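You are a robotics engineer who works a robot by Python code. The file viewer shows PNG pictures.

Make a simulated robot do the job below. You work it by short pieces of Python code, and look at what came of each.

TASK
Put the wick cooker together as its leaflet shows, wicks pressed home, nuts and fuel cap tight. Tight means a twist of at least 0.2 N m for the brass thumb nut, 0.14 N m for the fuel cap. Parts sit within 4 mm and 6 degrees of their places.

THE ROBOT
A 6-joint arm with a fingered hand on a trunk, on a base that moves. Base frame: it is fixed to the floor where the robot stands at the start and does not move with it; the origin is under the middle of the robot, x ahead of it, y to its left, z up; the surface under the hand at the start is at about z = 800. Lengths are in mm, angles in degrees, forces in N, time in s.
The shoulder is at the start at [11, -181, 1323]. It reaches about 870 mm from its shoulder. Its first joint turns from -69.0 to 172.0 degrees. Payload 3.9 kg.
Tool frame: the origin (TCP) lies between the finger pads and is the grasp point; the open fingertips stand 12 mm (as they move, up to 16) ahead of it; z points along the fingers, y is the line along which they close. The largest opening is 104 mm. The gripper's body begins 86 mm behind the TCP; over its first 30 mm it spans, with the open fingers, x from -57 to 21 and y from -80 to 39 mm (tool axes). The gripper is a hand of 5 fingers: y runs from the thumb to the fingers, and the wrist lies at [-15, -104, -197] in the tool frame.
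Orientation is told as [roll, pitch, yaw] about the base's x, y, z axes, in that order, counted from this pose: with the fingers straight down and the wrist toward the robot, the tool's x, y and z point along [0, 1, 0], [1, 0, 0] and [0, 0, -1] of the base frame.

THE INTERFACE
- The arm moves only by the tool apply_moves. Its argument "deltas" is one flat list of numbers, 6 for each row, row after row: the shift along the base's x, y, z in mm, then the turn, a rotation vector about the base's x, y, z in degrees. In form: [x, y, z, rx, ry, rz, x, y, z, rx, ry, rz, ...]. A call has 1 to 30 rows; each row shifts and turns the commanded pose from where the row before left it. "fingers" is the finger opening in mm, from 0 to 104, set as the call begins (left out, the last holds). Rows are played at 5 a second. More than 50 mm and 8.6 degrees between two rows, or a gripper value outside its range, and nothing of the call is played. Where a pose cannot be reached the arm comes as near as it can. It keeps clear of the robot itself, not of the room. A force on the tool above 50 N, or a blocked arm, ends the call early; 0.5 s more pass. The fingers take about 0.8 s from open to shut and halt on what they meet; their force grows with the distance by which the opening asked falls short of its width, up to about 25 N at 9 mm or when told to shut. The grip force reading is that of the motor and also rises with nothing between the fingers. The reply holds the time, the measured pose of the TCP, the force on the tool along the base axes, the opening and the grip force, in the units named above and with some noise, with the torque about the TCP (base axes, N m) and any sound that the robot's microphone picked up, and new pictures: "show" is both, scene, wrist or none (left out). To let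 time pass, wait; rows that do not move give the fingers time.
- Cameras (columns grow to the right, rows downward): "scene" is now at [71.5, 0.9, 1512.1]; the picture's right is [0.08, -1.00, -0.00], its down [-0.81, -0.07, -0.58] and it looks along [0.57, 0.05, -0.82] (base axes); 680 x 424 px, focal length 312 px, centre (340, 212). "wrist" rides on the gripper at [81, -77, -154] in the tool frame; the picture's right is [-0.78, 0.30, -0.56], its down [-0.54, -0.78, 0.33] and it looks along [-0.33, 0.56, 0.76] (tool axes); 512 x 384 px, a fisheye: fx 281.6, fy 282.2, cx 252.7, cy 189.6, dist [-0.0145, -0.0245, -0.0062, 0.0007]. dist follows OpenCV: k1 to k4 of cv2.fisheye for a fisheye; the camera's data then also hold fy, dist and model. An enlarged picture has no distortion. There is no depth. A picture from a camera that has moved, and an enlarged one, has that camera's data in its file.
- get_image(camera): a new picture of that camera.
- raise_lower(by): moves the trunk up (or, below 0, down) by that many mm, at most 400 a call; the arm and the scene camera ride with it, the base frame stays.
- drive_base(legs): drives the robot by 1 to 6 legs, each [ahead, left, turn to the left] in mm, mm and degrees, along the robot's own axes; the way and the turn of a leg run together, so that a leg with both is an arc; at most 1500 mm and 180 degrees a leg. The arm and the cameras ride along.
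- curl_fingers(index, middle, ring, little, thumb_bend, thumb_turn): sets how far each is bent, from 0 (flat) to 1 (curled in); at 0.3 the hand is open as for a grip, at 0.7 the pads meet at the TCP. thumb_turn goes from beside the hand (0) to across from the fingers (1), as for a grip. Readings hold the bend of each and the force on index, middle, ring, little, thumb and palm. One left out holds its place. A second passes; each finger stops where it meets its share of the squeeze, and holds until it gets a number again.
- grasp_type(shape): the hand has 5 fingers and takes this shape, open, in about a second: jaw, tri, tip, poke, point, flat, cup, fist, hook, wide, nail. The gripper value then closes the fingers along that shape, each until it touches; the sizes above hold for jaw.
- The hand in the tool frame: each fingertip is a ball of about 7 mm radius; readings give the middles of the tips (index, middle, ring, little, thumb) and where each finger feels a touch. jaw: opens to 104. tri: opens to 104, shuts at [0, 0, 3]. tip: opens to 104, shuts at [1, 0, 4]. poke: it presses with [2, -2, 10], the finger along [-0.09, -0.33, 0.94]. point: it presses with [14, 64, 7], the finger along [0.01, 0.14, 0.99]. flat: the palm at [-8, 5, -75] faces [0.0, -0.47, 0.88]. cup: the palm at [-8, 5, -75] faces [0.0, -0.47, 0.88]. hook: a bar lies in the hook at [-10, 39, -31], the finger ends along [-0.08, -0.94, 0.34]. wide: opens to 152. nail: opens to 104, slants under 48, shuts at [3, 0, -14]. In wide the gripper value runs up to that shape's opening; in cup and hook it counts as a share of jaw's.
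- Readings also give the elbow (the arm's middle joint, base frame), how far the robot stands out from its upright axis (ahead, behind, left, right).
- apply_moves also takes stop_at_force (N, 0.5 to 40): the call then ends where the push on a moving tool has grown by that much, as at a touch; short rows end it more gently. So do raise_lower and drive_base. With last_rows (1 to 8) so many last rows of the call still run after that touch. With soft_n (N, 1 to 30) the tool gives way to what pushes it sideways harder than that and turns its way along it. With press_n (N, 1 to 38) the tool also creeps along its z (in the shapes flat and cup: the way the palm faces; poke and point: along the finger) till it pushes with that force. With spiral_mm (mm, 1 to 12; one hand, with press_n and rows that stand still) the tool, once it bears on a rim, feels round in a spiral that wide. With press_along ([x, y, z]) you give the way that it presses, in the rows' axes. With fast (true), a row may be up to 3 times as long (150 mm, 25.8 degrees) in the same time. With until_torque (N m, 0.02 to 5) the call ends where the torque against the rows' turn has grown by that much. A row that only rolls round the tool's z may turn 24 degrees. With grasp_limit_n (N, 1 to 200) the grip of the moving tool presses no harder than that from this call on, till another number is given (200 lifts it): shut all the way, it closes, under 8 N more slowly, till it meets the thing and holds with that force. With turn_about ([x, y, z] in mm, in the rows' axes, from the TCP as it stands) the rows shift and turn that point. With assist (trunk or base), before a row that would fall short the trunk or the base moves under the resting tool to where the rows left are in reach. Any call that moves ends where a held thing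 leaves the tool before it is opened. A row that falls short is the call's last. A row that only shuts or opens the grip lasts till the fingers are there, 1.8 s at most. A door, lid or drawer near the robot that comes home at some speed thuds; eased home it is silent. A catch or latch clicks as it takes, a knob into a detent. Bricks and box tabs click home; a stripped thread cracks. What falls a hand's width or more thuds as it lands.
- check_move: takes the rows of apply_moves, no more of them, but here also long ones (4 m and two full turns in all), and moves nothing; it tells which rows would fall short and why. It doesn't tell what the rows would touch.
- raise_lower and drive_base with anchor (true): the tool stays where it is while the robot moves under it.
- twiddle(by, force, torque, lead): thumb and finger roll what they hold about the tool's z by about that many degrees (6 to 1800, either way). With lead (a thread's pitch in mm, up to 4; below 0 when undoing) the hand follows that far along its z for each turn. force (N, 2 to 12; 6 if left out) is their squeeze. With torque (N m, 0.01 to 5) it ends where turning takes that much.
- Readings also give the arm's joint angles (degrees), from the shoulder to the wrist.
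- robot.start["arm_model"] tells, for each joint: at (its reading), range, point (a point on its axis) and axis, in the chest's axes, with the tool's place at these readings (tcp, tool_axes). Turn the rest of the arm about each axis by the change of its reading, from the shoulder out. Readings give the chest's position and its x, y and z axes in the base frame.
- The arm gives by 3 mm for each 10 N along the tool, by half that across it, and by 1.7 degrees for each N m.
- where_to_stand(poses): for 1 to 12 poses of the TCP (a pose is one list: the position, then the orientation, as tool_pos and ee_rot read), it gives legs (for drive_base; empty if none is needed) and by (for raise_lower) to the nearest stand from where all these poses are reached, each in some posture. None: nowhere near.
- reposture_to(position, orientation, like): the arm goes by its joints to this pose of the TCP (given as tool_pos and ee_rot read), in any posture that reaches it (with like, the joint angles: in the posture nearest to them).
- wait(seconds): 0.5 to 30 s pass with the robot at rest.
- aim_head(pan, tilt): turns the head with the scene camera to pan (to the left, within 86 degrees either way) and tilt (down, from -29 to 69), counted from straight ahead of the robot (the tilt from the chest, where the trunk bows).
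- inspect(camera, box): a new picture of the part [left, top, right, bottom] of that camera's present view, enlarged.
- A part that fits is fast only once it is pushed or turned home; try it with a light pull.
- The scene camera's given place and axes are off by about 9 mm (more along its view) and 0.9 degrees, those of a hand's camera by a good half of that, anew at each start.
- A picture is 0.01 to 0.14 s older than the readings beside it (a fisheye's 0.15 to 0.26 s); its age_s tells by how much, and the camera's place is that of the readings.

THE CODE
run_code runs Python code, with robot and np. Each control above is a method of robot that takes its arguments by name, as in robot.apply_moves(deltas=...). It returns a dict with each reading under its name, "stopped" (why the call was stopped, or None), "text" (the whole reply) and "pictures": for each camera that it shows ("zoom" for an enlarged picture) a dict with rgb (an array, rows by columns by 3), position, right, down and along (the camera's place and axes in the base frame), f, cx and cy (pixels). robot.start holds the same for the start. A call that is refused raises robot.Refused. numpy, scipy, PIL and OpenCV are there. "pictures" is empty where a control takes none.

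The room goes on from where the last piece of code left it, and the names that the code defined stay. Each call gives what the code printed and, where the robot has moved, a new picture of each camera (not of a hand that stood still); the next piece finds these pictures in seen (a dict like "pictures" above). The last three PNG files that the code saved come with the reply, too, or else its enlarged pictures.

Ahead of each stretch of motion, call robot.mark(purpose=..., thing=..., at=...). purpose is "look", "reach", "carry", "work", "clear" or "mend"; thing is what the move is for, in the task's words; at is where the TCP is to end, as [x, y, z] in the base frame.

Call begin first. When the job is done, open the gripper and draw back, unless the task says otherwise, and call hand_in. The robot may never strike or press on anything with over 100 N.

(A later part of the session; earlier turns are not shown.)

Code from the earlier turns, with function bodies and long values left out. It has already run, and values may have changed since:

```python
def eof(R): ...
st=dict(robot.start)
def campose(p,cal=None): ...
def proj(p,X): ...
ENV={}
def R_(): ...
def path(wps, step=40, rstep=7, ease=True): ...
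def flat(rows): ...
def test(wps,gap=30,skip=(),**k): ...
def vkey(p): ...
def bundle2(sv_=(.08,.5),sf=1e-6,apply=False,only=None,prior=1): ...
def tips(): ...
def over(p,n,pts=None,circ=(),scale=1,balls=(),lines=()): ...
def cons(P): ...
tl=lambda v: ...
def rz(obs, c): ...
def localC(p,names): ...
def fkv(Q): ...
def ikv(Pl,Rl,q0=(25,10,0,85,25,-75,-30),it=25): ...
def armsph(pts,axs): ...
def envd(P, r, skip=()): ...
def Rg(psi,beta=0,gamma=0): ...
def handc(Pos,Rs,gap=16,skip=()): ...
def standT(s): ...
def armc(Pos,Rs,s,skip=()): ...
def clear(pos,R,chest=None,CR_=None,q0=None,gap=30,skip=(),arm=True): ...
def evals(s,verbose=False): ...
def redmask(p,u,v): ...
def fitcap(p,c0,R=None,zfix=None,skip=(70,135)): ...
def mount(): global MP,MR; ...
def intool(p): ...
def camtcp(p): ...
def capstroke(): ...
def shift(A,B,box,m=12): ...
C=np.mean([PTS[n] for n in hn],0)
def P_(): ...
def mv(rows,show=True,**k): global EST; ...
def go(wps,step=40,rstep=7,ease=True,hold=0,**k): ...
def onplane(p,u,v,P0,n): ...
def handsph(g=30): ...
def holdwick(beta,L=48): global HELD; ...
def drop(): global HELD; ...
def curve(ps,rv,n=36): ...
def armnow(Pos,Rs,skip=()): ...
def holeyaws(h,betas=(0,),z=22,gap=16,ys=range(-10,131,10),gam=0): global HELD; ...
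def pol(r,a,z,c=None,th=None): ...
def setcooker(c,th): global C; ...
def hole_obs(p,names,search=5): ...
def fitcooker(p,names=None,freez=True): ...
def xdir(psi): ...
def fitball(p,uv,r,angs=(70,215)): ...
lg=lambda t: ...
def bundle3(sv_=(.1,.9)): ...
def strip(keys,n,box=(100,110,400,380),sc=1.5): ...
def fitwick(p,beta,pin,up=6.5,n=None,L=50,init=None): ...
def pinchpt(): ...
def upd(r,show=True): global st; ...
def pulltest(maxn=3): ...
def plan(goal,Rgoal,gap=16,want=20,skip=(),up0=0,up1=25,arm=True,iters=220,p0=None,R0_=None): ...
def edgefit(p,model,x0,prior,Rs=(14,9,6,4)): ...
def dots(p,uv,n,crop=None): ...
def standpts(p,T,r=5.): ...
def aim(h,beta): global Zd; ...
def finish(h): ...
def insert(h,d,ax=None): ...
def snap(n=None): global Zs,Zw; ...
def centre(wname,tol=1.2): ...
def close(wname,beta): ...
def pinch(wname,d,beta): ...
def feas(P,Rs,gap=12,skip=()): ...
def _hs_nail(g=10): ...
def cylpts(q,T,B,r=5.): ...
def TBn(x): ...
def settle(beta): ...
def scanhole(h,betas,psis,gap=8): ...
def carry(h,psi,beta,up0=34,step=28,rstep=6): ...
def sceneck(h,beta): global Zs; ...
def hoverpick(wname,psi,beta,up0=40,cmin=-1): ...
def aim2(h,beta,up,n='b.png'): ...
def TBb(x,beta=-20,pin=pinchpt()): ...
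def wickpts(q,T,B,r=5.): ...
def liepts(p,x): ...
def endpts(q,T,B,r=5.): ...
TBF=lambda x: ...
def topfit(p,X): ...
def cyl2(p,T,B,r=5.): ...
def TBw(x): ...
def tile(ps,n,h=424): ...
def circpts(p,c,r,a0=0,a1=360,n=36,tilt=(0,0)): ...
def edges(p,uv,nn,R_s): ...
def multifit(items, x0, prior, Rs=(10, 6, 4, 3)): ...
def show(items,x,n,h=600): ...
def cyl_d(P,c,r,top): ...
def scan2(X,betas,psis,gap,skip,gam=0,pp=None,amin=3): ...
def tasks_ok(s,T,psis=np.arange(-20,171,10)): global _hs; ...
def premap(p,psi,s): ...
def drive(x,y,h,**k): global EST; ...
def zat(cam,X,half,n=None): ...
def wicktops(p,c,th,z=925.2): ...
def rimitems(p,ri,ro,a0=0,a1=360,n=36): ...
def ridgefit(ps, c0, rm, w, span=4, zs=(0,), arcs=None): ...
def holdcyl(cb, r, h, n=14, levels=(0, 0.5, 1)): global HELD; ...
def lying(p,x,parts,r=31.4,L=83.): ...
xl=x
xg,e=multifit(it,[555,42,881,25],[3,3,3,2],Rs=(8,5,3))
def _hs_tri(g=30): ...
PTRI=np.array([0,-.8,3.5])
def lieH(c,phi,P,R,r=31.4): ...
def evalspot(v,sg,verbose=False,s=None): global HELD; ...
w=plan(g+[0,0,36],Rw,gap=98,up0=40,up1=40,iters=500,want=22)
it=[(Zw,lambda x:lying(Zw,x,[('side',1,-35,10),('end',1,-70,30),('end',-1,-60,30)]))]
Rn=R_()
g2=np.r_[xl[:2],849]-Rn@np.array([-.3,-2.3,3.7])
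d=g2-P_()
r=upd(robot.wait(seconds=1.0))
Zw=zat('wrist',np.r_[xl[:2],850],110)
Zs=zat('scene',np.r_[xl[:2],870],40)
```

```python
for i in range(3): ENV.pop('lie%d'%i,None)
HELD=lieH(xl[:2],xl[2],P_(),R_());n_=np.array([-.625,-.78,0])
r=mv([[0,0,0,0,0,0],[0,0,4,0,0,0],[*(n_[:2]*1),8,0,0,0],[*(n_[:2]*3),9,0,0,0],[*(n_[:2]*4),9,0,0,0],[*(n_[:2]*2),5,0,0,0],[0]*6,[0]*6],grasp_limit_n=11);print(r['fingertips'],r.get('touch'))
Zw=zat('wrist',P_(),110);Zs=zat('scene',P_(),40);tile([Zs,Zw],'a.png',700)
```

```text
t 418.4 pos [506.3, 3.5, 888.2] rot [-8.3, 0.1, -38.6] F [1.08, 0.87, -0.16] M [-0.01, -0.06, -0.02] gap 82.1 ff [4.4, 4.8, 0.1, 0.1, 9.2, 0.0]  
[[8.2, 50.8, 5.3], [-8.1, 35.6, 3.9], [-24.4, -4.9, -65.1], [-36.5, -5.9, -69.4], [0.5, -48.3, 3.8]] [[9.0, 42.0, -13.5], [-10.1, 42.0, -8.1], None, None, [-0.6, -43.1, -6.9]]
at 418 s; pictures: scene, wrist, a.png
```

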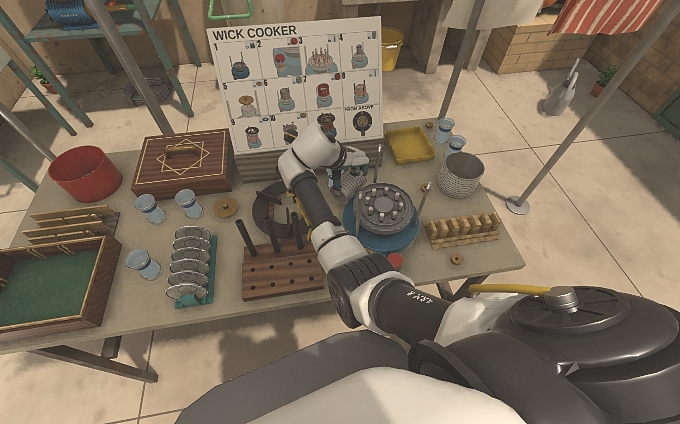

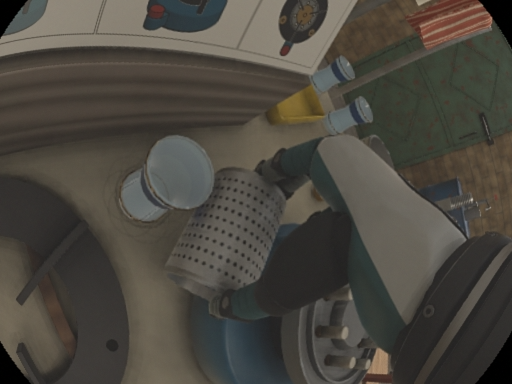

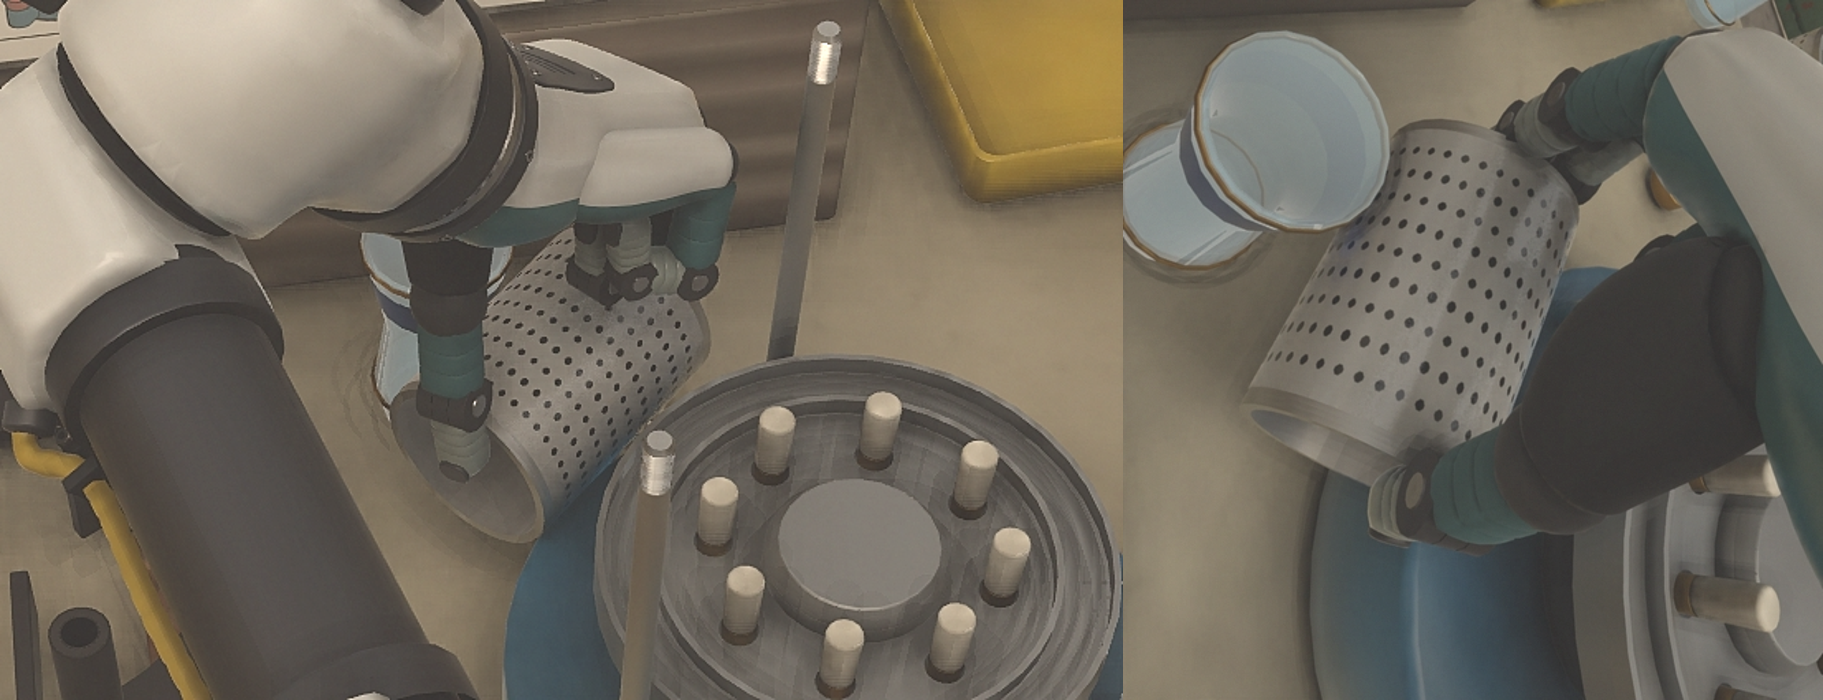

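```python
def lying2(p,x,parts,r=31.4,L=83.):
    c=np.array([x[0],x[1],x[3]]);t=np.radians(x[2]);a=np.array([np.cos(t),np.sin(t),np.radians(x[4]) if len(x)>4 else 0]);a/=np.linalg.norm(a);l=np.array([-np.sin(t),np.cos(t),0]);up=np.cross(a,l)
    o,_=campose(p);v=c-o;v-=a*(v@a);D=np.linalg.norm(v);f=v/D;s=np.cross(a,f);Q=[];N=[]
    for kind,sg,t0,t1 in parts:
        if kind=='side':
            sgn=sg*np.sign(s@l);n=sgn*s*np.sqrt(1-(r/D)**2)-f*r/D
            for tt in np.linspace(t0,t1,10): Q.append(c+a*tt+r*n);N.append(n)
        else:
            for tt in np.radians(np.linspace(t0,t1,12)):
                n=up*np.cos(tt)+l*np.sin(tt);Q.append(c+a*sg*L/2+r*n);N.append(a*sg+ .01*n if kind=='end' else n)
    Q=np.array(Q);uv=proj(p,Q);n=proj(p,Q+.5*np.array(N))-uv;return uv,n/np.linalg.norm(n,axis=1)[:,None]
it=[(Zw,lambda x:lying2(Zw,x,[('side',-1,5,38),('side',1,-30,5),('end',-1,-90,-20)])),(Zs,lambda x:lying2(Zs,x,[('side',1,10,38),('rad',1,-200,-60)]))]
x,e=multifit(it,[507,7,141.3,868,0],[5,5,3,3,2],Rs=(14,9,6,4,3));print(x,e);show(it,x,'a.png',600)
xg2,e=multifit([(Zw,lambda x:circpts(Zw,np.r_[x[:2],880.4],24.7))],xg[:2],[4,4],Rs=(12,8,5,3));print('glass',xg2,e,'lateral gap',(xg2-x[:2])@[.625,.78]-31.4-24.7)
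```

```text
[509.1   6.  139.9 868.3  -2.8] 0.36831242413139764
glass [556.5  41.6] 0.26319271021351465 lateral gap 1.2631325790000894
at 418 s; pictures: a.png
```

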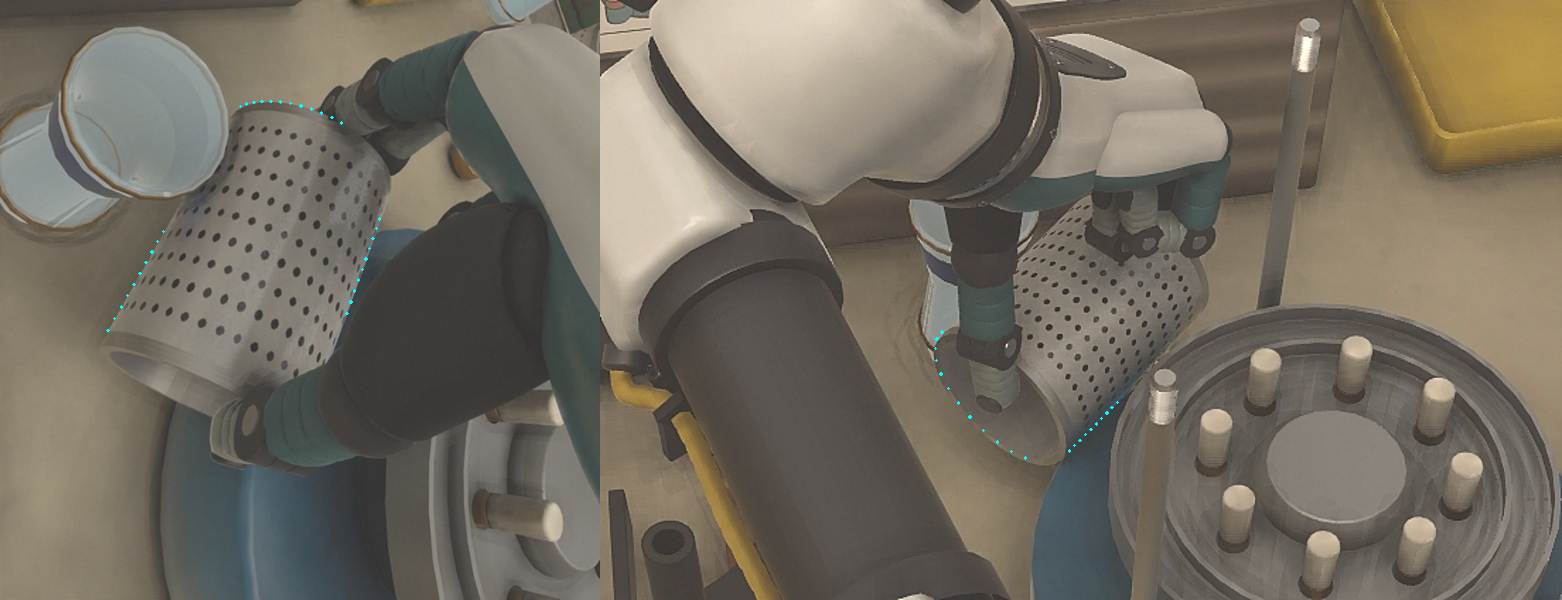

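```python
print(clear(P_()+n_*2.5+[0,0,14],R_(),gap=83,skip=('tank',))[0])
r=mv([[*(n_[:2]*1.5),7,0,0,0],[*(n_[:2]*1.),8,0,0,0],[-2,1.5,10,0,0,0],[-2,1.5,10,0,0,0],[0]*6,[0]*6]);print(r['fingertips'],r.get('touch'))
Zw=zat('wrist',P_(),110);Zs=zat('scene',P_(),40)
it=[(Zw,lambda x:lying2(Zw,x,[('side',-1,-30,38),('side',1,-30,5),('end',-1,-90,-20)])),(Zs,lambda x:lying2(Zs,x,[('side',1,10,38),('rad',1,-200,-60)]))]
x,e=multifit(it,x+[-5,1,0,35,0],[5,5,3,3,2],Rs=(14,9,6,4,3));print(x,e);show(it,x,'a.png',600)
cT=R_().T@(np.array([x[0],x[1],x[3]])-P_());t=np.radians(x[2]);aT=R_().T@np.array([np.cos(t),np.sin(t),np.radians(x[4])]);print(cT,aT)
HELD=lieH(x[:2],x[2],P_()-[0,0,x[3]-831.7],R_())
for beta in(-8,-14,-20):
    Rw=Rg(77.7,beta);g=np.array([579,-119,831.7])-Rw@cT;print(beta,g,Rw@aT,clear(g,Rw,gap=98)[:2])
```

```text
[(10, 'rodB', 'hand27'), (12, 'burner', 'hand92'), (12, 'glass', 'hand85')]
t 419.7 pos [499.7, 4.1, 923.1] rot [-8.3, 0.1, -38.5] F [-0.35, -0.23, -0.63] M [-0.01, -0.03, 0.01] gap 81.1 ff [4.6, 3.7, 0.0, 0.1, 8.5, 0.1]  
[[8.0, 49.5, 4.6], [-8.5, 34.9, 4.2], [-24.4, -4.9, -65.1], [-36.5, -5.9, -69.4], [-1.6, -48.1, 4.7]] [[9.7, 42.2, -11.7], [-8.7, 42.2, -9.8], None, None, [-0.1, -42.8, -7.8]]
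[500.    3.1 139.1 903.   -7. ] 0.7470809231087435
[ 1.5  0.9 19.7] [ 0.1 -1.   0.1]
-8 [ 577.6 -119.6  851.5] [-0.3 -1.  -0.1] ([(22, 'lbox', 'hand64'), (22, 'leaf', 'hand27'), (35, 'rodR', 'arm')], array([ 48.7,  27.2,   0. ,  31. ,  54.7, -71.2, -89.7]))
-14 [ 575.6 -119.1  851.2] [-0.2 -1.  -0.1] ([(12, 'rodR', 'arm'), (22, 'lbox', 'hand64'), (25, 'leaf', 'hand64')], array([ 36.7,  28.2,   0. ,  50.4,  56.1, -69.1, -83.8]))
-20 [ 573.6 -118.7  850.8] [-0.2 -1.  -0.1] ([(0, 'rodR', 'arm'), (22, 'lbox', 'hand64'), (26, 'leaf', 'hand64')], array([ 29.5,  28.7,   0. ,  60.6,  55.9, -64.4, -82.1]))
at 420 s; pictures: scene, wrist, a.png
```

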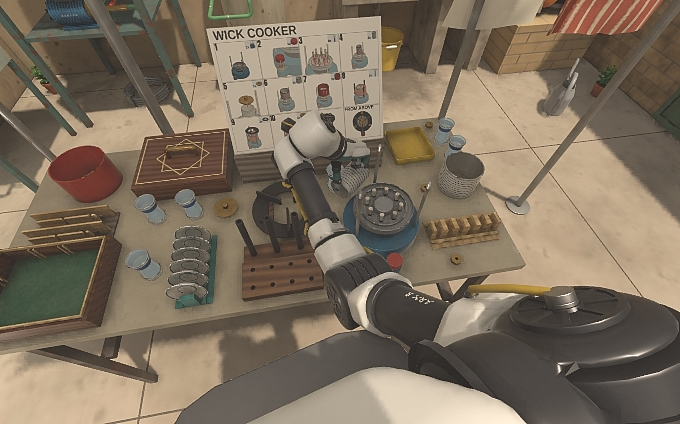

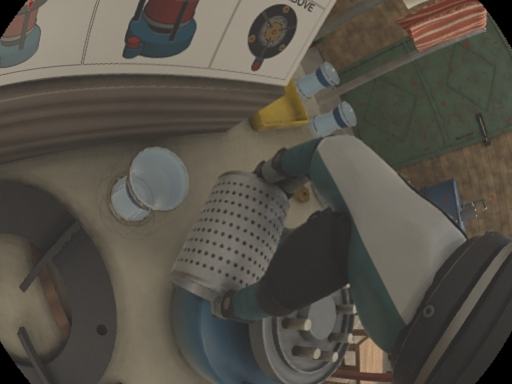

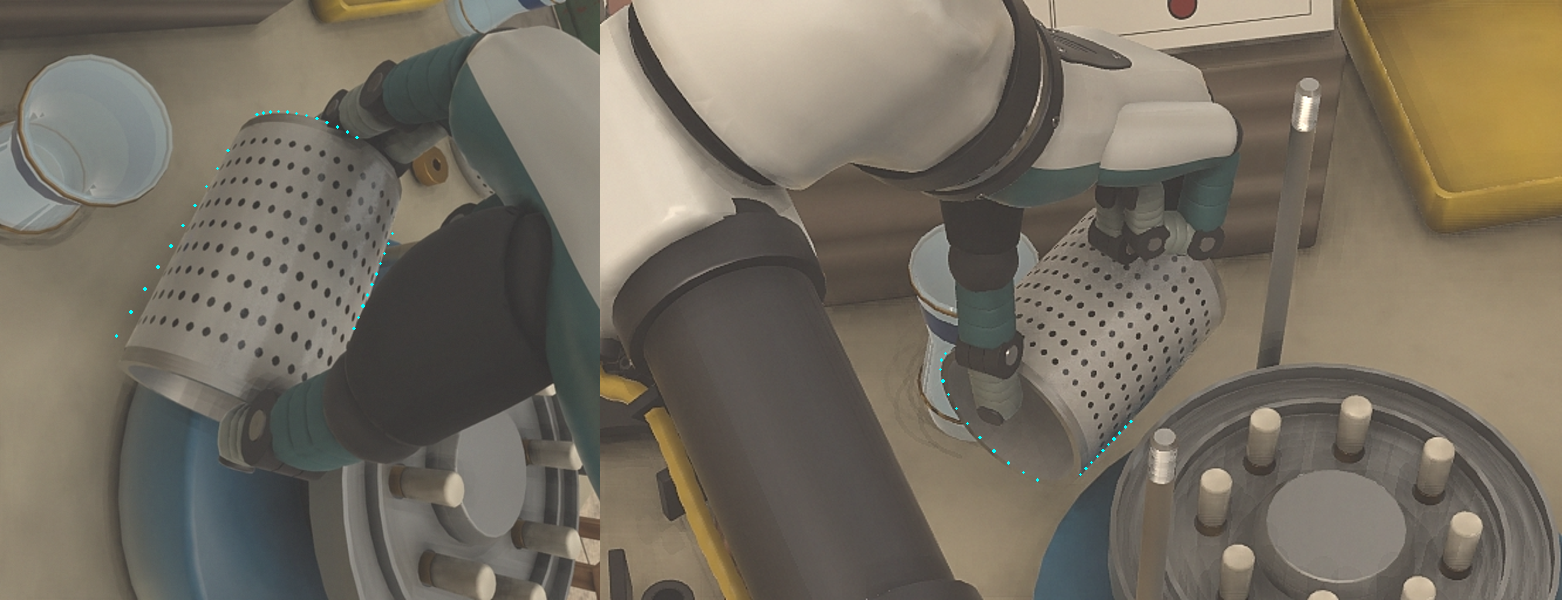

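```python
cT=np.array([0.5,-0.4,19.7]);Rw=Rg(77.7,-10);g=np.array([579,-119,831.7])-Rw@cT
robot.mark(purpose='mend',thing='inner sleeve: lay it where it can be gripped round',at=[float(v) for v in g])
w=plan(g+[0,0,12],Rw,gap=83,up0=30,up1=50,iters=600,want=20);ok,cl=test(w,gap=83,step=28,rstep=6)
rows,poses=path(w,28,6);qq=st['joint angles']
for p,R in poses:
    c,qq,e=clear(p,R,q0=qq,gap=83);print(p.round(),eof(R).round(),c[0],qq.round())
```

```text
plan [([500.0, 5.0, 953.0], [-8.0, 0.0, -38.0]), ([557.0, -20.0, 1067.0], [-9.0, -0.0, -4.0]), ([575.0, -116.0, 997.0], [-10.0, -0.0, 58.0]), ([576.0, -118.0, 913.0], [-10.0, 0.0, 78.0]), ([576.0, -118.0, 863.0], [-10.0, 0.0, 78.0])]
25 rows; every row is in reach ; clear [(13, 'rodB', 'hand27'), (14, 'burner', 'hand91'), (16, 'rodB', 'hand64'), (19, 'leaf', 'hand13')] q [ 41.  28.   0.  45.  56. -73. -83.]
[500.   5. 937.] [ -8.   0. -38.] (13, 'rodB', 'hand27') [ 32.  -6.   0.  71. -41. -91.  56.]
[501.   4. 964.] [ -8.   0. -38.] (16, 'rodB', 'hand64') [ 33.  -6.   0.  74. -41. -94.  53.]
[508.   2. 990.] [ -8.   0. -35.] (22, 'rodB', 'hand64') [ 35.  -6.   0.  77. -40. -95.  47.]
[ 519.   -1. 1015.] [ -8.  -0. -29.] (28, 'rodB', 'hand78') [ 37.  -4.   0.  79. -37. -96.  40.]
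[ 530.   -5. 1034.] [ -8.  -0. -23.] (29, 'rodB', 'hand78') [ 39.  -3.   0.  81. -34. -95.  34.]
[ 541.   -9. 1050.] [ -9.  -0. -17.] (30, 'rodB', 'hand92') [ 40.  -1.   0.  82. -29. -95.  28.]
[ 549.  -14. 1061.] [ -9.  -0. -12.] (25, 'rodB', 'hand105') [ 41.   1.   0.  83. -25. -94.  22.]
[ 556.  -19. 1067.] [-9. -0. -6.] (22, 'rodB', 'hand105') [ 41.   3.   0.  85. -20. -94.  17.]
[ 559.  -25. 1067.] [-9. -0.  0.] (20, 'rodB', 'hand105') [ 40.   5.   0.  87. -15. -93.  12.]
[ 562.  -34. 1065.] [-9. -0.  6.] (21, 'rodB', 'hand104') [ 39.   8.   0.  88.  -8. -92.   7.]
[ 564.  -44. 1061.] [-9. -0. 12.] (20, 'leaf', 'hand13') [ 38.  12.   0.  90.  -2. -91.   3.]
[ 566.  -56. 1057.] [-9. -0. 18.] (19, 'leaf', 'hand13') [ 37.  15.   0.  91.   5. -90.  -2.]
[ 568.  -68. 1051.] [-9. -0. 24.] (20, 'leaf', 'hand13') [ 35.  19.   0.  92.  13. -89.  -6.]
[ 570.  -80. 1044.] [-9. -0. 30.] (20, 'leaf', 'hand13') [ 34.  23.   0.  91.  20. -87. -11.]
[ 571.  -91. 1036.] [-9. -0. 36.] (22, 'leaf', 'hand13') [ 33.  26.   0.  91.  27. -85. -16.]
[ 572. -101. 1027.] [-10.  -0.  42.] (24, 'leaf', 'hand13') [ 32.  29.   0.  89.  34. -83. -22.]
[ 573. -109. 1017.] [-10.  -0.  47.] (26, 'leaf', 'hand13') [ 32.  32.   0.  87.  40. -81. -28.]
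[ 574. -114. 1007.] [-10.  -0.  53.] (27, 'leaf', 'hand64') [ 32.  33.   0.  84.  45. -81. -36.]
[ 575. -116.  995.] [-10.  -0.  59.] (26, 'leaf', 'hand64') [ 33.  34.   0.  80.  49. -81. -43.]
[ 575. -117.  980.] [-10.  -0.  65.] (26, 'leaf', 'hand64') [ 34.  33.   0.  76.  52. -81. -52.]
[ 576. -118.  959.] [-10.  -0.  71.] (25, 'leaf', 'hand64') [ 36.  33.   0.  70.  55. -81. -61.]
[ 576. -118.  932.] [-10.  -0.  76.] (22, 'lbox', 'hand64') [ 38.  31.   0.  62.  56. -81. -71.]
[ 576. -118.  904.] [-10.   0.  78.] (22, 'lbox', 'hand64') [ 39.  30.   0.  56.  56. -78. -76.]
[ 576. -118.  877.] [-10.   0.  78.] (22, 'lbox', 'hand64') [ 40.  29.   0.  50.  56. -75. -81.]
[ 576. -118.  863.] [-10.   0.  78.] (22, 'lbox', 'hand64') [ 41.  28.   0.  45.  56. -73. -83.]
at 420 s; pictures: scene, wrist
```

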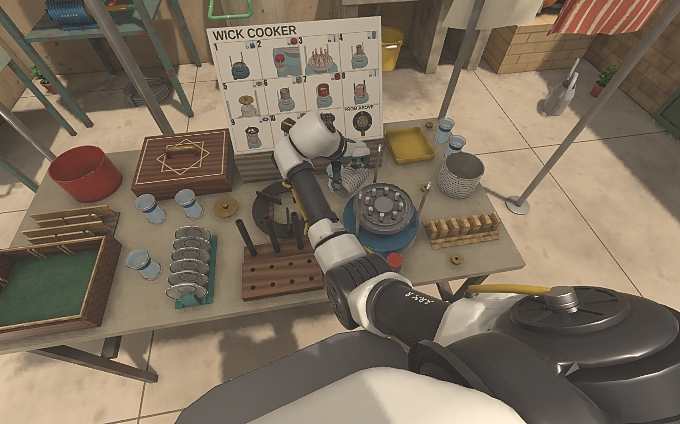

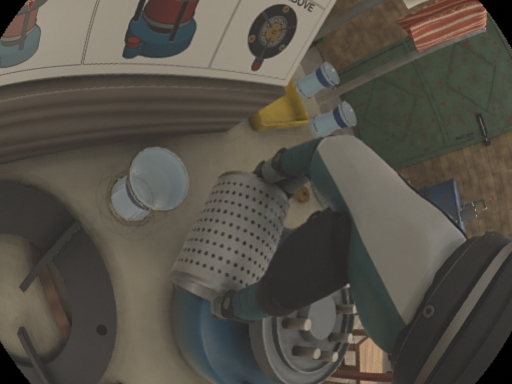

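```python
r=go(w,step=28,rstep=6);print(r.get('touch'))
if not r['stopped']:
    r=mv([[0,0,-3,0,0,0]]*7,stop_at_force=2.0);print(r.get('touch'),r['fingertips'])
    Zw=zat('wrist',P_(),110);Zs=zat('scene',P_(),40);tile([Zs,Zw],'a.png',700)
```

```text
t 425.3 pos [576.4, -119.0, 862.6] rot [-9.9, 0.0, 77.4] F [0.3, -0.5, 0.2] M [0.02, 0.0, -0.04] gap 80.3 ff [4.5, 3.9, 0.0, 0.0, 8.7, 0.0]  
[[8.6, 42.6, -11.9], [-9.4, 41.9, -10.1], None, None, [1.1, -43.1, -7.1]]
t 427.0 pos [578.1, -119.1, 852.1] rot [-9.9, 0.1, 77.4] F [-0.6, 0.5, -0.5] M [-0.02, -0.02, 0.01] gap 80.2 ff [4.4, 4.1, 0.0, 0.1, 8.6, 0.0] STOP stopped in row 6: the force on the tool changed by as much as was aske 
[[9.6, 40.9, -11.8], [-9.7, 42.3, -10.7], None, None, [-0.6, -43.0, -8.0]] [[9.0, 49.3, 5.0], [-8.5, 34.9, 4.2], [-24.4, -4.9, -65.1], [-36.5, -5.9, -69.4], [0.0, -46.8, 4.8]]
at 427 s; pictures: scene, wrist, a.png
```

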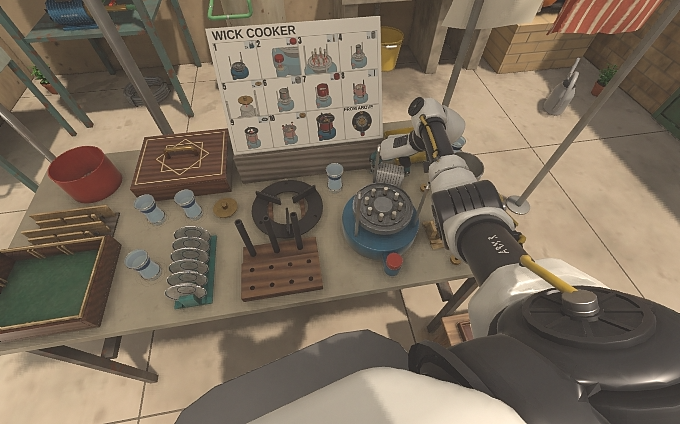

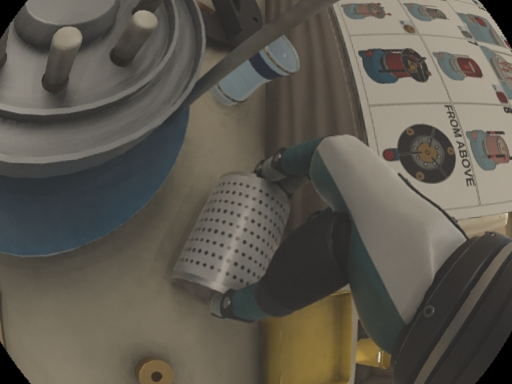

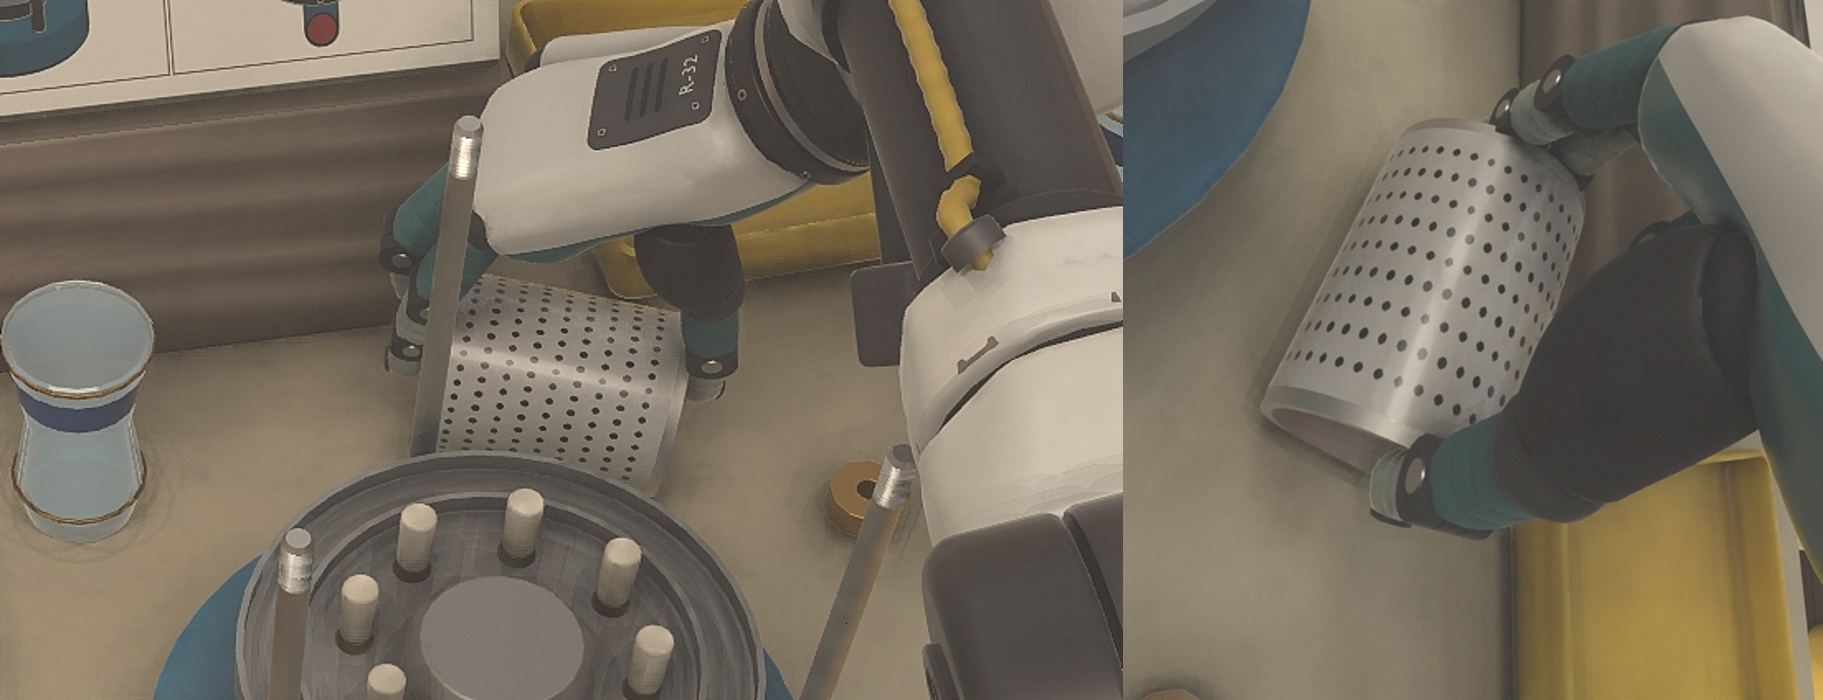

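```python
r=mv([[0,0,-1,0,0,0],[0]*6]);r=mv([[0]*6,[0]*6],fingers=102);print(r['fingertips'],r.get('touch'));drop()
Zw=zat('wrist',P_(),110);Zs=zat('scene',P_(),40)
it=[(Zw,lambda x:lying(Zw,x,[('side',1,-38,38),('side',-1,-30,-5),('end',-1,-70,-10)])),(Zs,lambda x:lying(Zs,x,[('end',1,-80,-10)]))]
it=[(Zw,lambda x:lying(Zw,x,[('side',-1,-38,38),('end',-1,-80,-20),('end',1,-80,-20)])),(Zs,lambda x:lying(Zs,x,[('end',1,-80,-10)]))]
x,e=multifit(it,[580,-119.5,257.5],[5,5,4],Rs=(16,10,6,4,3));print(x,e);show(it,x,'a.png',700);xl2=x
```

```text
t 428.0 pos [576.9, -119.1, 851.1] rot [-9.9, 0.1, 77.4] F [0.8, 1.1, 0.1] M [-0.04, 0.02, 0.01] gap 80.2 ff [4.3, 3.9, 0.1, 0.0, 8.4, 0.0]  
t 429.6 pos [576.8, -119.2, 850.9] rot [-9.9, 0.1, 77.4] F [-0.1, 0.09, 0.14] M [0.0, -0.01, 0.05] gap 95.4 ff [0.1, 0.0, 0.0, 0.0, 0.0, 0.0]  
[[8.9, 56.5, 3.2], [-7.7, 57.7, 4.2], [-24.1, -7.5, -55.3], [-36.7, -7.6, -63.2], [-0.1, -57.7, 2.4]] None
[ 579.8 -121.1  258.2] 0.9647480215330669
at 430 s; pictures: scene, wrist, a.png
```

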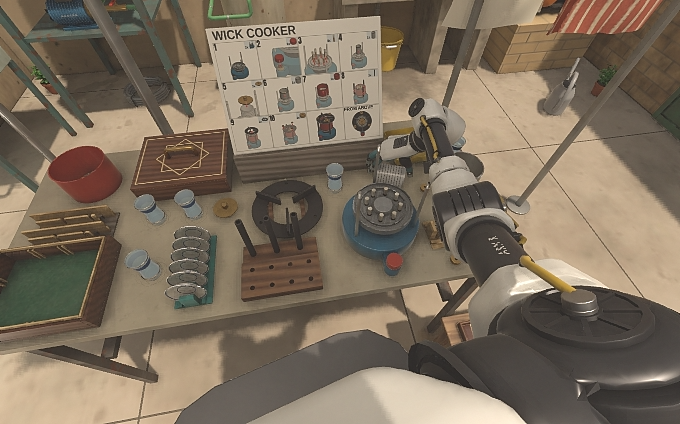

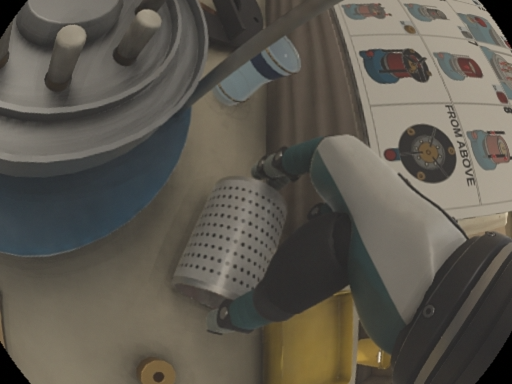

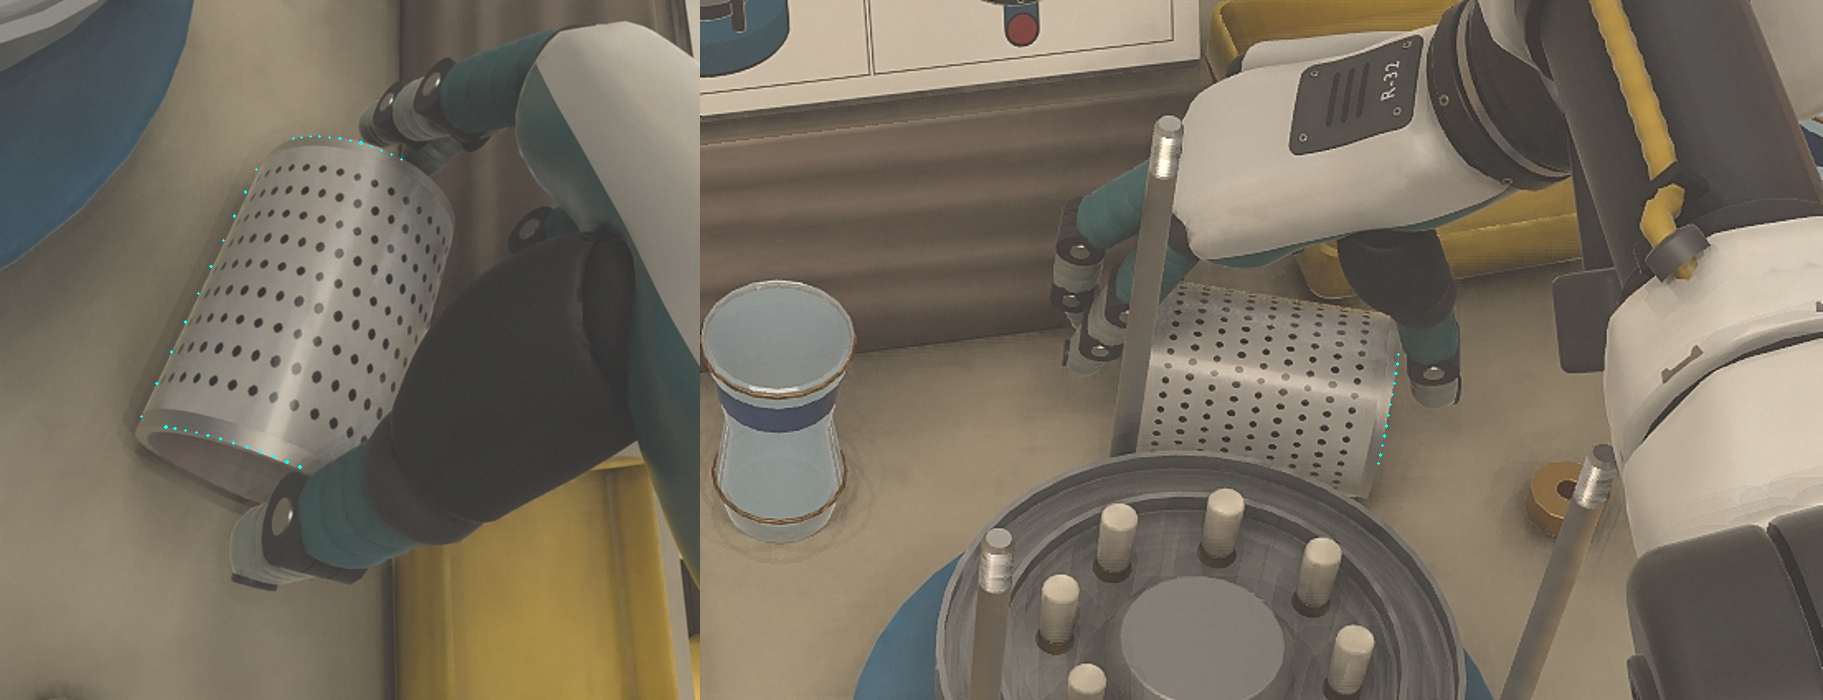

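```python
a2=np.array([np.cos(np.radians(xl2[2])),np.sin(np.radians(xl2[2])),0])
for beta in(42,45,48):
  for off in(14,18,22):
    R2=Rg(xl2[2]-270,beta);P2=np.r_[xl2[:2],831.7]+a2*off-R2@PTRI;c,q,e=clear(P2,R2,gap=78);print(beta,off,c,q.round())
for off in(14,18,22): scan2([*C[:2],900+41.5+off],(-48,-45,-42),np.arange(80,111,5),64,('inner',),pp=PTRI)
```

```text
42 14 [(3, 'rodR', 'arm'), (13, 'tray', 'hand13'), (16, 'tank', 'hand37')] [ 19.  32.   0.  60.  62. -36.  16.]
42 18 [(7, 'rodR', 'arm'), (14, 'tray', 'hand13'), (17, 'tank', 'hand37')] [ 19.  32.   0.  60.  63. -36.  15.]
42 22 [(11, 'rodR', 'arm'), (14, 'outer', 'hand60'), (16, 'tray', 'hand13')] [ 18.  33.   0.  60.  64. -36.  15.]
45 14 [(12, 'rodR', 'arm'), (13, 'tray', 'hand13'), (16, 'tank', 'hand37')] [ 19.  33.   0.  58.  69. -35.  11.]
45 18 [(14, 'tray', 'hand13'), (16, 'outer', 'hand61'), (16, 'rodR', 'arm')] [ 19.  33.   0.  58.  70. -35.  11.]
45 22 [(12, 'outer', 'hand61'), (15, 'tray', 'hand13'), (18, 'tank', 'hand37')] [ 19.  33.   0.  58.  71. -35.  10.]
48 14 [(12, 'tray', 'hand13'), (16, 'tank', 'hand37'), (17, 'outer', 'hand61')] [ 20.  33.   0.  56.  76. -35.   6.]
48 18 [(14, 'outer', 'hand61'), (14, 'tray', 'hand13'), (17, 'tank', 'hand37')] [ 20.  34.   0.  56.  77. -35.   6.]
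48 22 [(10, 'outer', 'hand61'), (15, 'tray', 'hand13'), (18, 'tank', 'hand37')] [ 19.  34.   0.  56.  78. -35.   5.]
-48 [(80, 11, 112, 0, 126, -45, 236), (85, 13, 106, 0, 126, -41, 264), (90, 15, 100, 0, 125, -37, 289), (95, 16, 94, 0, 124, -33, 309), (100, 14, 89, 0, 123, -30, 325), (105, 11, 85, 0, 121, -28, 336), (110, 8, 81, 0, 119, -30, 341)]
-45 [(80, 12, 109, 0, 126, -48, 242), (85, 14, 103, 0, 126, -44, 269), (90, 16, 98, 0, 125, -40, 292), (95, 16, 93, 0, 124, -36, 310), (100, 15, 88, 0, 123, -34, 324), (105, 12, 84, 0, 121, -33, 333), (110, 9, 81, 0, 119, -34, 337)]
-42 [(80, 13, 107, 0, 126, -50, 248), (85, 15, 101, 0, 126, -46, 273), (90, 17, 96, 0, 125, -42, 294), (95, 17, 91, 0, 124, -39, 310), (100, 15, 87, 0, 122, -37, 322), (105, 13, 83, 0, 121, -37, 329), (110, 9, 81, 0, 118, -39, 331)]
-48 [(80, 11, 114, 0, 127, -45, 238), (85, 13, 108, 0, 126, -41, 267), (90, 15, 102, 0, 126, -37, 292), (95, 16, 96, 0, 125, -33, 312), (100, 14, 92, 0, 124, -29, 328), (105, 11, 87, 0, 122, -28, 339), (110, 8, 84, 0, 120, -29, 344)]
-45 [(80, 12, 111, 0, 127, -48, 245), (85, 14, 105, 0, 126, -44, 272), (90, 16, 100, 0, 126, -40, 295), (95, 16, 95, 0, 125, -36, 313), (100, 15, 91, 0, 123, -33, 327), (105, 12, 87, 0, 122, -32, 336), (110, 9, 84, 0, 119, -33, 339)]
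-42 [(80, 13, 109, 0, 127, -50, 251), (85, 15, 103, 0, 126, -46, 276), (90, 17, 98, 0, 125, -42, 297), (95, 17, 94, 0, 124, -39, 313), (100, 15, 90, 0, 123, -37, 325), (105, 13, 86, 0, 121, -36, 332), (110, 9, 84, 0, 119, -39, 334)]
-48 [(80, 11, 116, 0, 127, -46, 241), (85, 13, 110, 0, 127, -41, 270), (90, 15, 104, 0, 126, -37, 295), (95, 16, 99, 0, 125, -32, 316), (100, 14, 94, 0, 124, -29, 331), (105, 11, 90, 0, 122, -27, 342), (110, 8, 87, 0, 120, -27, 346)]
-45 [(80, 12, 113, 0, 127, -48, 247), (85, 14, 107, 0, 127, -44, 275), (90, 16, 102, 0, 126, -39, 298), (95, 16, 97, 0, 125, -35, 317), (100, 15, 93, 0, 124, -32, 330), (105, 12, 90, 0, 122, -31, 339), (110, 9, 87, 0, 120, -32, 342)]
-42 [(80, 13, 111, 0, 127, -51, 253), (85, 15, 106, 0, 127, -46, 279), (90, 17, 101, 0, 126, -42, 300), (95, 17, 96, 0, 125, -39, 317), (100, 15, 92, 0, 123, -36, 328), (105, 13, 89, 0, 121, -36, 335), (110, 9, 87, 0, 119, -38, 337)]
at 430 s; pictures: none, as the robot has not moved
```

```python
Rw=Rg(xl2[2]-270,46);g=np.r_[xl2[:2],831.7]+a2*18-Rw@PTRI
for i,s_ in enumerate((-14,0,14)): ENV['lie%d'%i]=((np.r_[xl2[:2],0]+a2*s_)[:2],27,863)
robot.mark(purpose='reach',thing='inner sleeve',at=[float(v) for v in g])
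w=plan(g+[0,0,42],Rw,gap=96,up0=35,up1=15,iters=700,want=18);ok,cl=test(w,gap=96,step=36,rstep=7.5)
rows,poses=path(w,36,7.5);qq=st['joint angles']
for p,R in poses:
    c,qq,e=clear(p,R,q0=qq,gap=96);print(p.round(),eof(R).round(),c[0],qq.round())
```

```text
plan [([577.0, -119.0, 886.0], [-10.0, 0.0, 77.0]), ([577.0, -121.0, 971.0], [-1.0, -7.0, 62.0]), ([576.0, -127.0, 1033.0], [15.0, -11.0, 37.0]), ([576.0, -141.0, 891.0], [46.0, 0.0, -12.0]), ([576.0, -141.0, 876.0], [46.0, 0.0, -12.0])]
18 rows; every row is in reach ; clear [(5, 'lie2', 'hand34'), (9, 'lie0', 'hand10'), (17, 'tank', 'hand34'), (18, 'leaf', 'hand13')] q [ 15.  36.   0.  69.  65. -37.  22.]
[ 577. -119.  868.] [-10.   0.  77.] (5, 'lie2', 'hand34') [ 42.  28.   0.  46.  55. -73. -82.]
[ 577. -119.  902.] [-9. -0. 77.] (28, 'leaf', 'hand27') [ 39.  30.   0.  55.  56. -77. -76.]
[ 577. -120.  934.] [-7. -3. 71.] (30, 'leaf', 'hand27') [ 38.  32.   0.  61.  59. -79. -66.]
[ 577. -121.  959.] [-3. -5. 66.] (28, 'leaf', 'hand13') [ 37.  35.   0.  65.  62. -79. -57.]
[ 577. -122.  981.] [ 1. -7. 60.] (26, 'leaf', 'hand13') [ 36.  37.   0.  68.  64. -79. -48.]
[ 577. -123. 1003.] [ 5. -9. 53.] (24, 'leaf', 'hand13') [ 35.  39.   0.  72.  67. -77. -39.]
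[ 577. -125. 1021.] [  9. -10.  47.] (22, 'leaf', 'hand13') [ 34.  41.   0.  75.  69. -76. -31.]
[ 576. -126. 1031.] [ 13. -11.  41.] (20, 'leaf', 'hand13') [ 32.  43.   0.  77.  70. -73. -23.]
[ 576. -128. 1032.] [ 17. -12.  34.] (18, 'leaf', 'hand13') [ 30.  44.   0.  79.  71. -70. -16.]
[ 576. -130. 1027.] [ 22. -11.  27.] (18, 'leaf', 'hand13') [ 27.  45.   0.  80.  72. -66.  -9.]
[ 576. -131. 1019.] [ 26. -11.  21.] (22, 'leaf', 'hand13') [ 24.  46.   0.  81.  72. -61.  -2.]
[ 576. -133. 1008.] [ 30. -10.  15.] (23, 'leaf', 'hand1') [ 21.  46.   0.  82.  71. -57.   5.]
[ 576. -135.  994.] [34. -8.  8.] (24, 'leaf', 'hand0') [ 19.  46.   0.  82.  70. -53.  12.]
[ 576. -137.  978.] [38. -6.  2.] (27, 'leaf', 'hand0') [ 16.  45.   0.  82.  68. -49.  18.]
[ 576. -139.  957.] [41. -4. -4.] (32, 'leaf', 'hand0') [ 14.  43.   0.  81.  65. -45.  24.]
[ 576. -141.  927.] [45. -1. -9.] (37, 'leaf', 'hand0') [ 13.  40.   0.  78.  63. -41.  29.]
[ 576. -141.  893.] [ 46.  -0. -12.] (21, 'rodR', 'arm') [ 14.  37.   0.  72.  64. -38.  26.]
[ 576. -141.  876.] [ 46.   0. -12.] (17, 'tank', 'hand34') [ 15.  36.   0.  69.  65. -37.  22.]
at 432 s; pictures: scene, wrist
```

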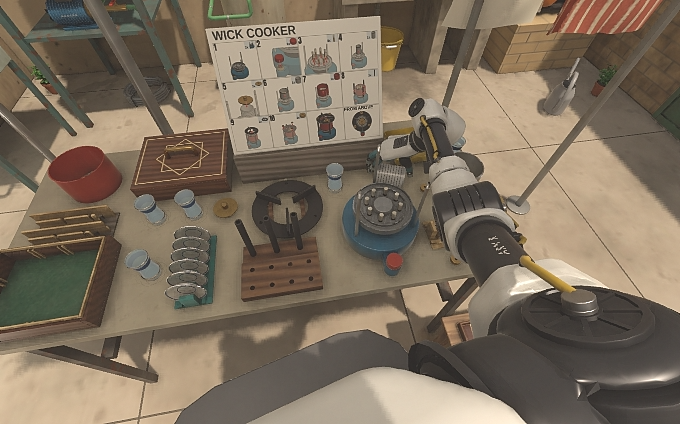

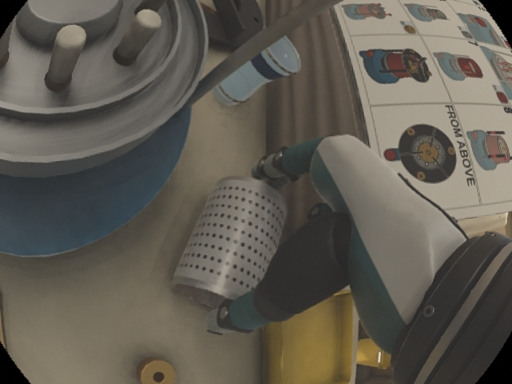

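```python
rows,_=path(w,36,7.5);r=mv(rows[:3]);r=mv(np.r_[rows[3:],np.zeros((2,6))],fingers=80);print(r['fingertips'])
Zw=zat('wrist',np.r_[xl2[:2],835],80);Zs=zat('scene',np.r_[xl2[:2],850],40)
it=[(Zw,lambda x:lying(Zw,x,[('side',1,-38,5),('side',-1,-38,5),('end',-1,-60,50)]))]
x,e=multifit(it,xl2,[5,5,4],Rs=(16,10,6,4,3));print(x,e);show(it+[(Zs,lambda x:lying(Zs,x,[('end',-1,-80,40),('side',1,-38,38)]))],x,'a.png',700)
tc,Rt=camtcp(Zw);print(tc,P_())
```

```text
t 435.7 pos [576.8, -119.7, 933.5] rot [-6.7, -3.2, 71.7] F [1.0, 0.1, -0.4] M [0.01, 0.02, -0.03] gap 95.4 ff [0.0, 0.0, 0.0, 0.0, 0.0, 0.0]  
t 439.2 pos [574.9, -140.7, 875.0] rot [46.0, -0.2, -11.8] F [0.13, -0.32, -0.52] M [0.02, 0.0, -0.01] gap 81.6 ff [0.0, 0.0, 0.1, 0.1, 0.0, 0.0]  
[[9.7, 46.8, 4.2], [-9.5, 47.1, 3.9], [-25.6, -6.5, -55.4], [-36.0, -7.7, -62.4], [-0.5, -48.0, 2.9]]
[ 580.3 -122.3  257. ] 0.8906725945829648
[ 574.6 -141.4  876. ] [ 575.4 -141.   875.4]
at 439 s; pictures: scene, wrist, a.png
```

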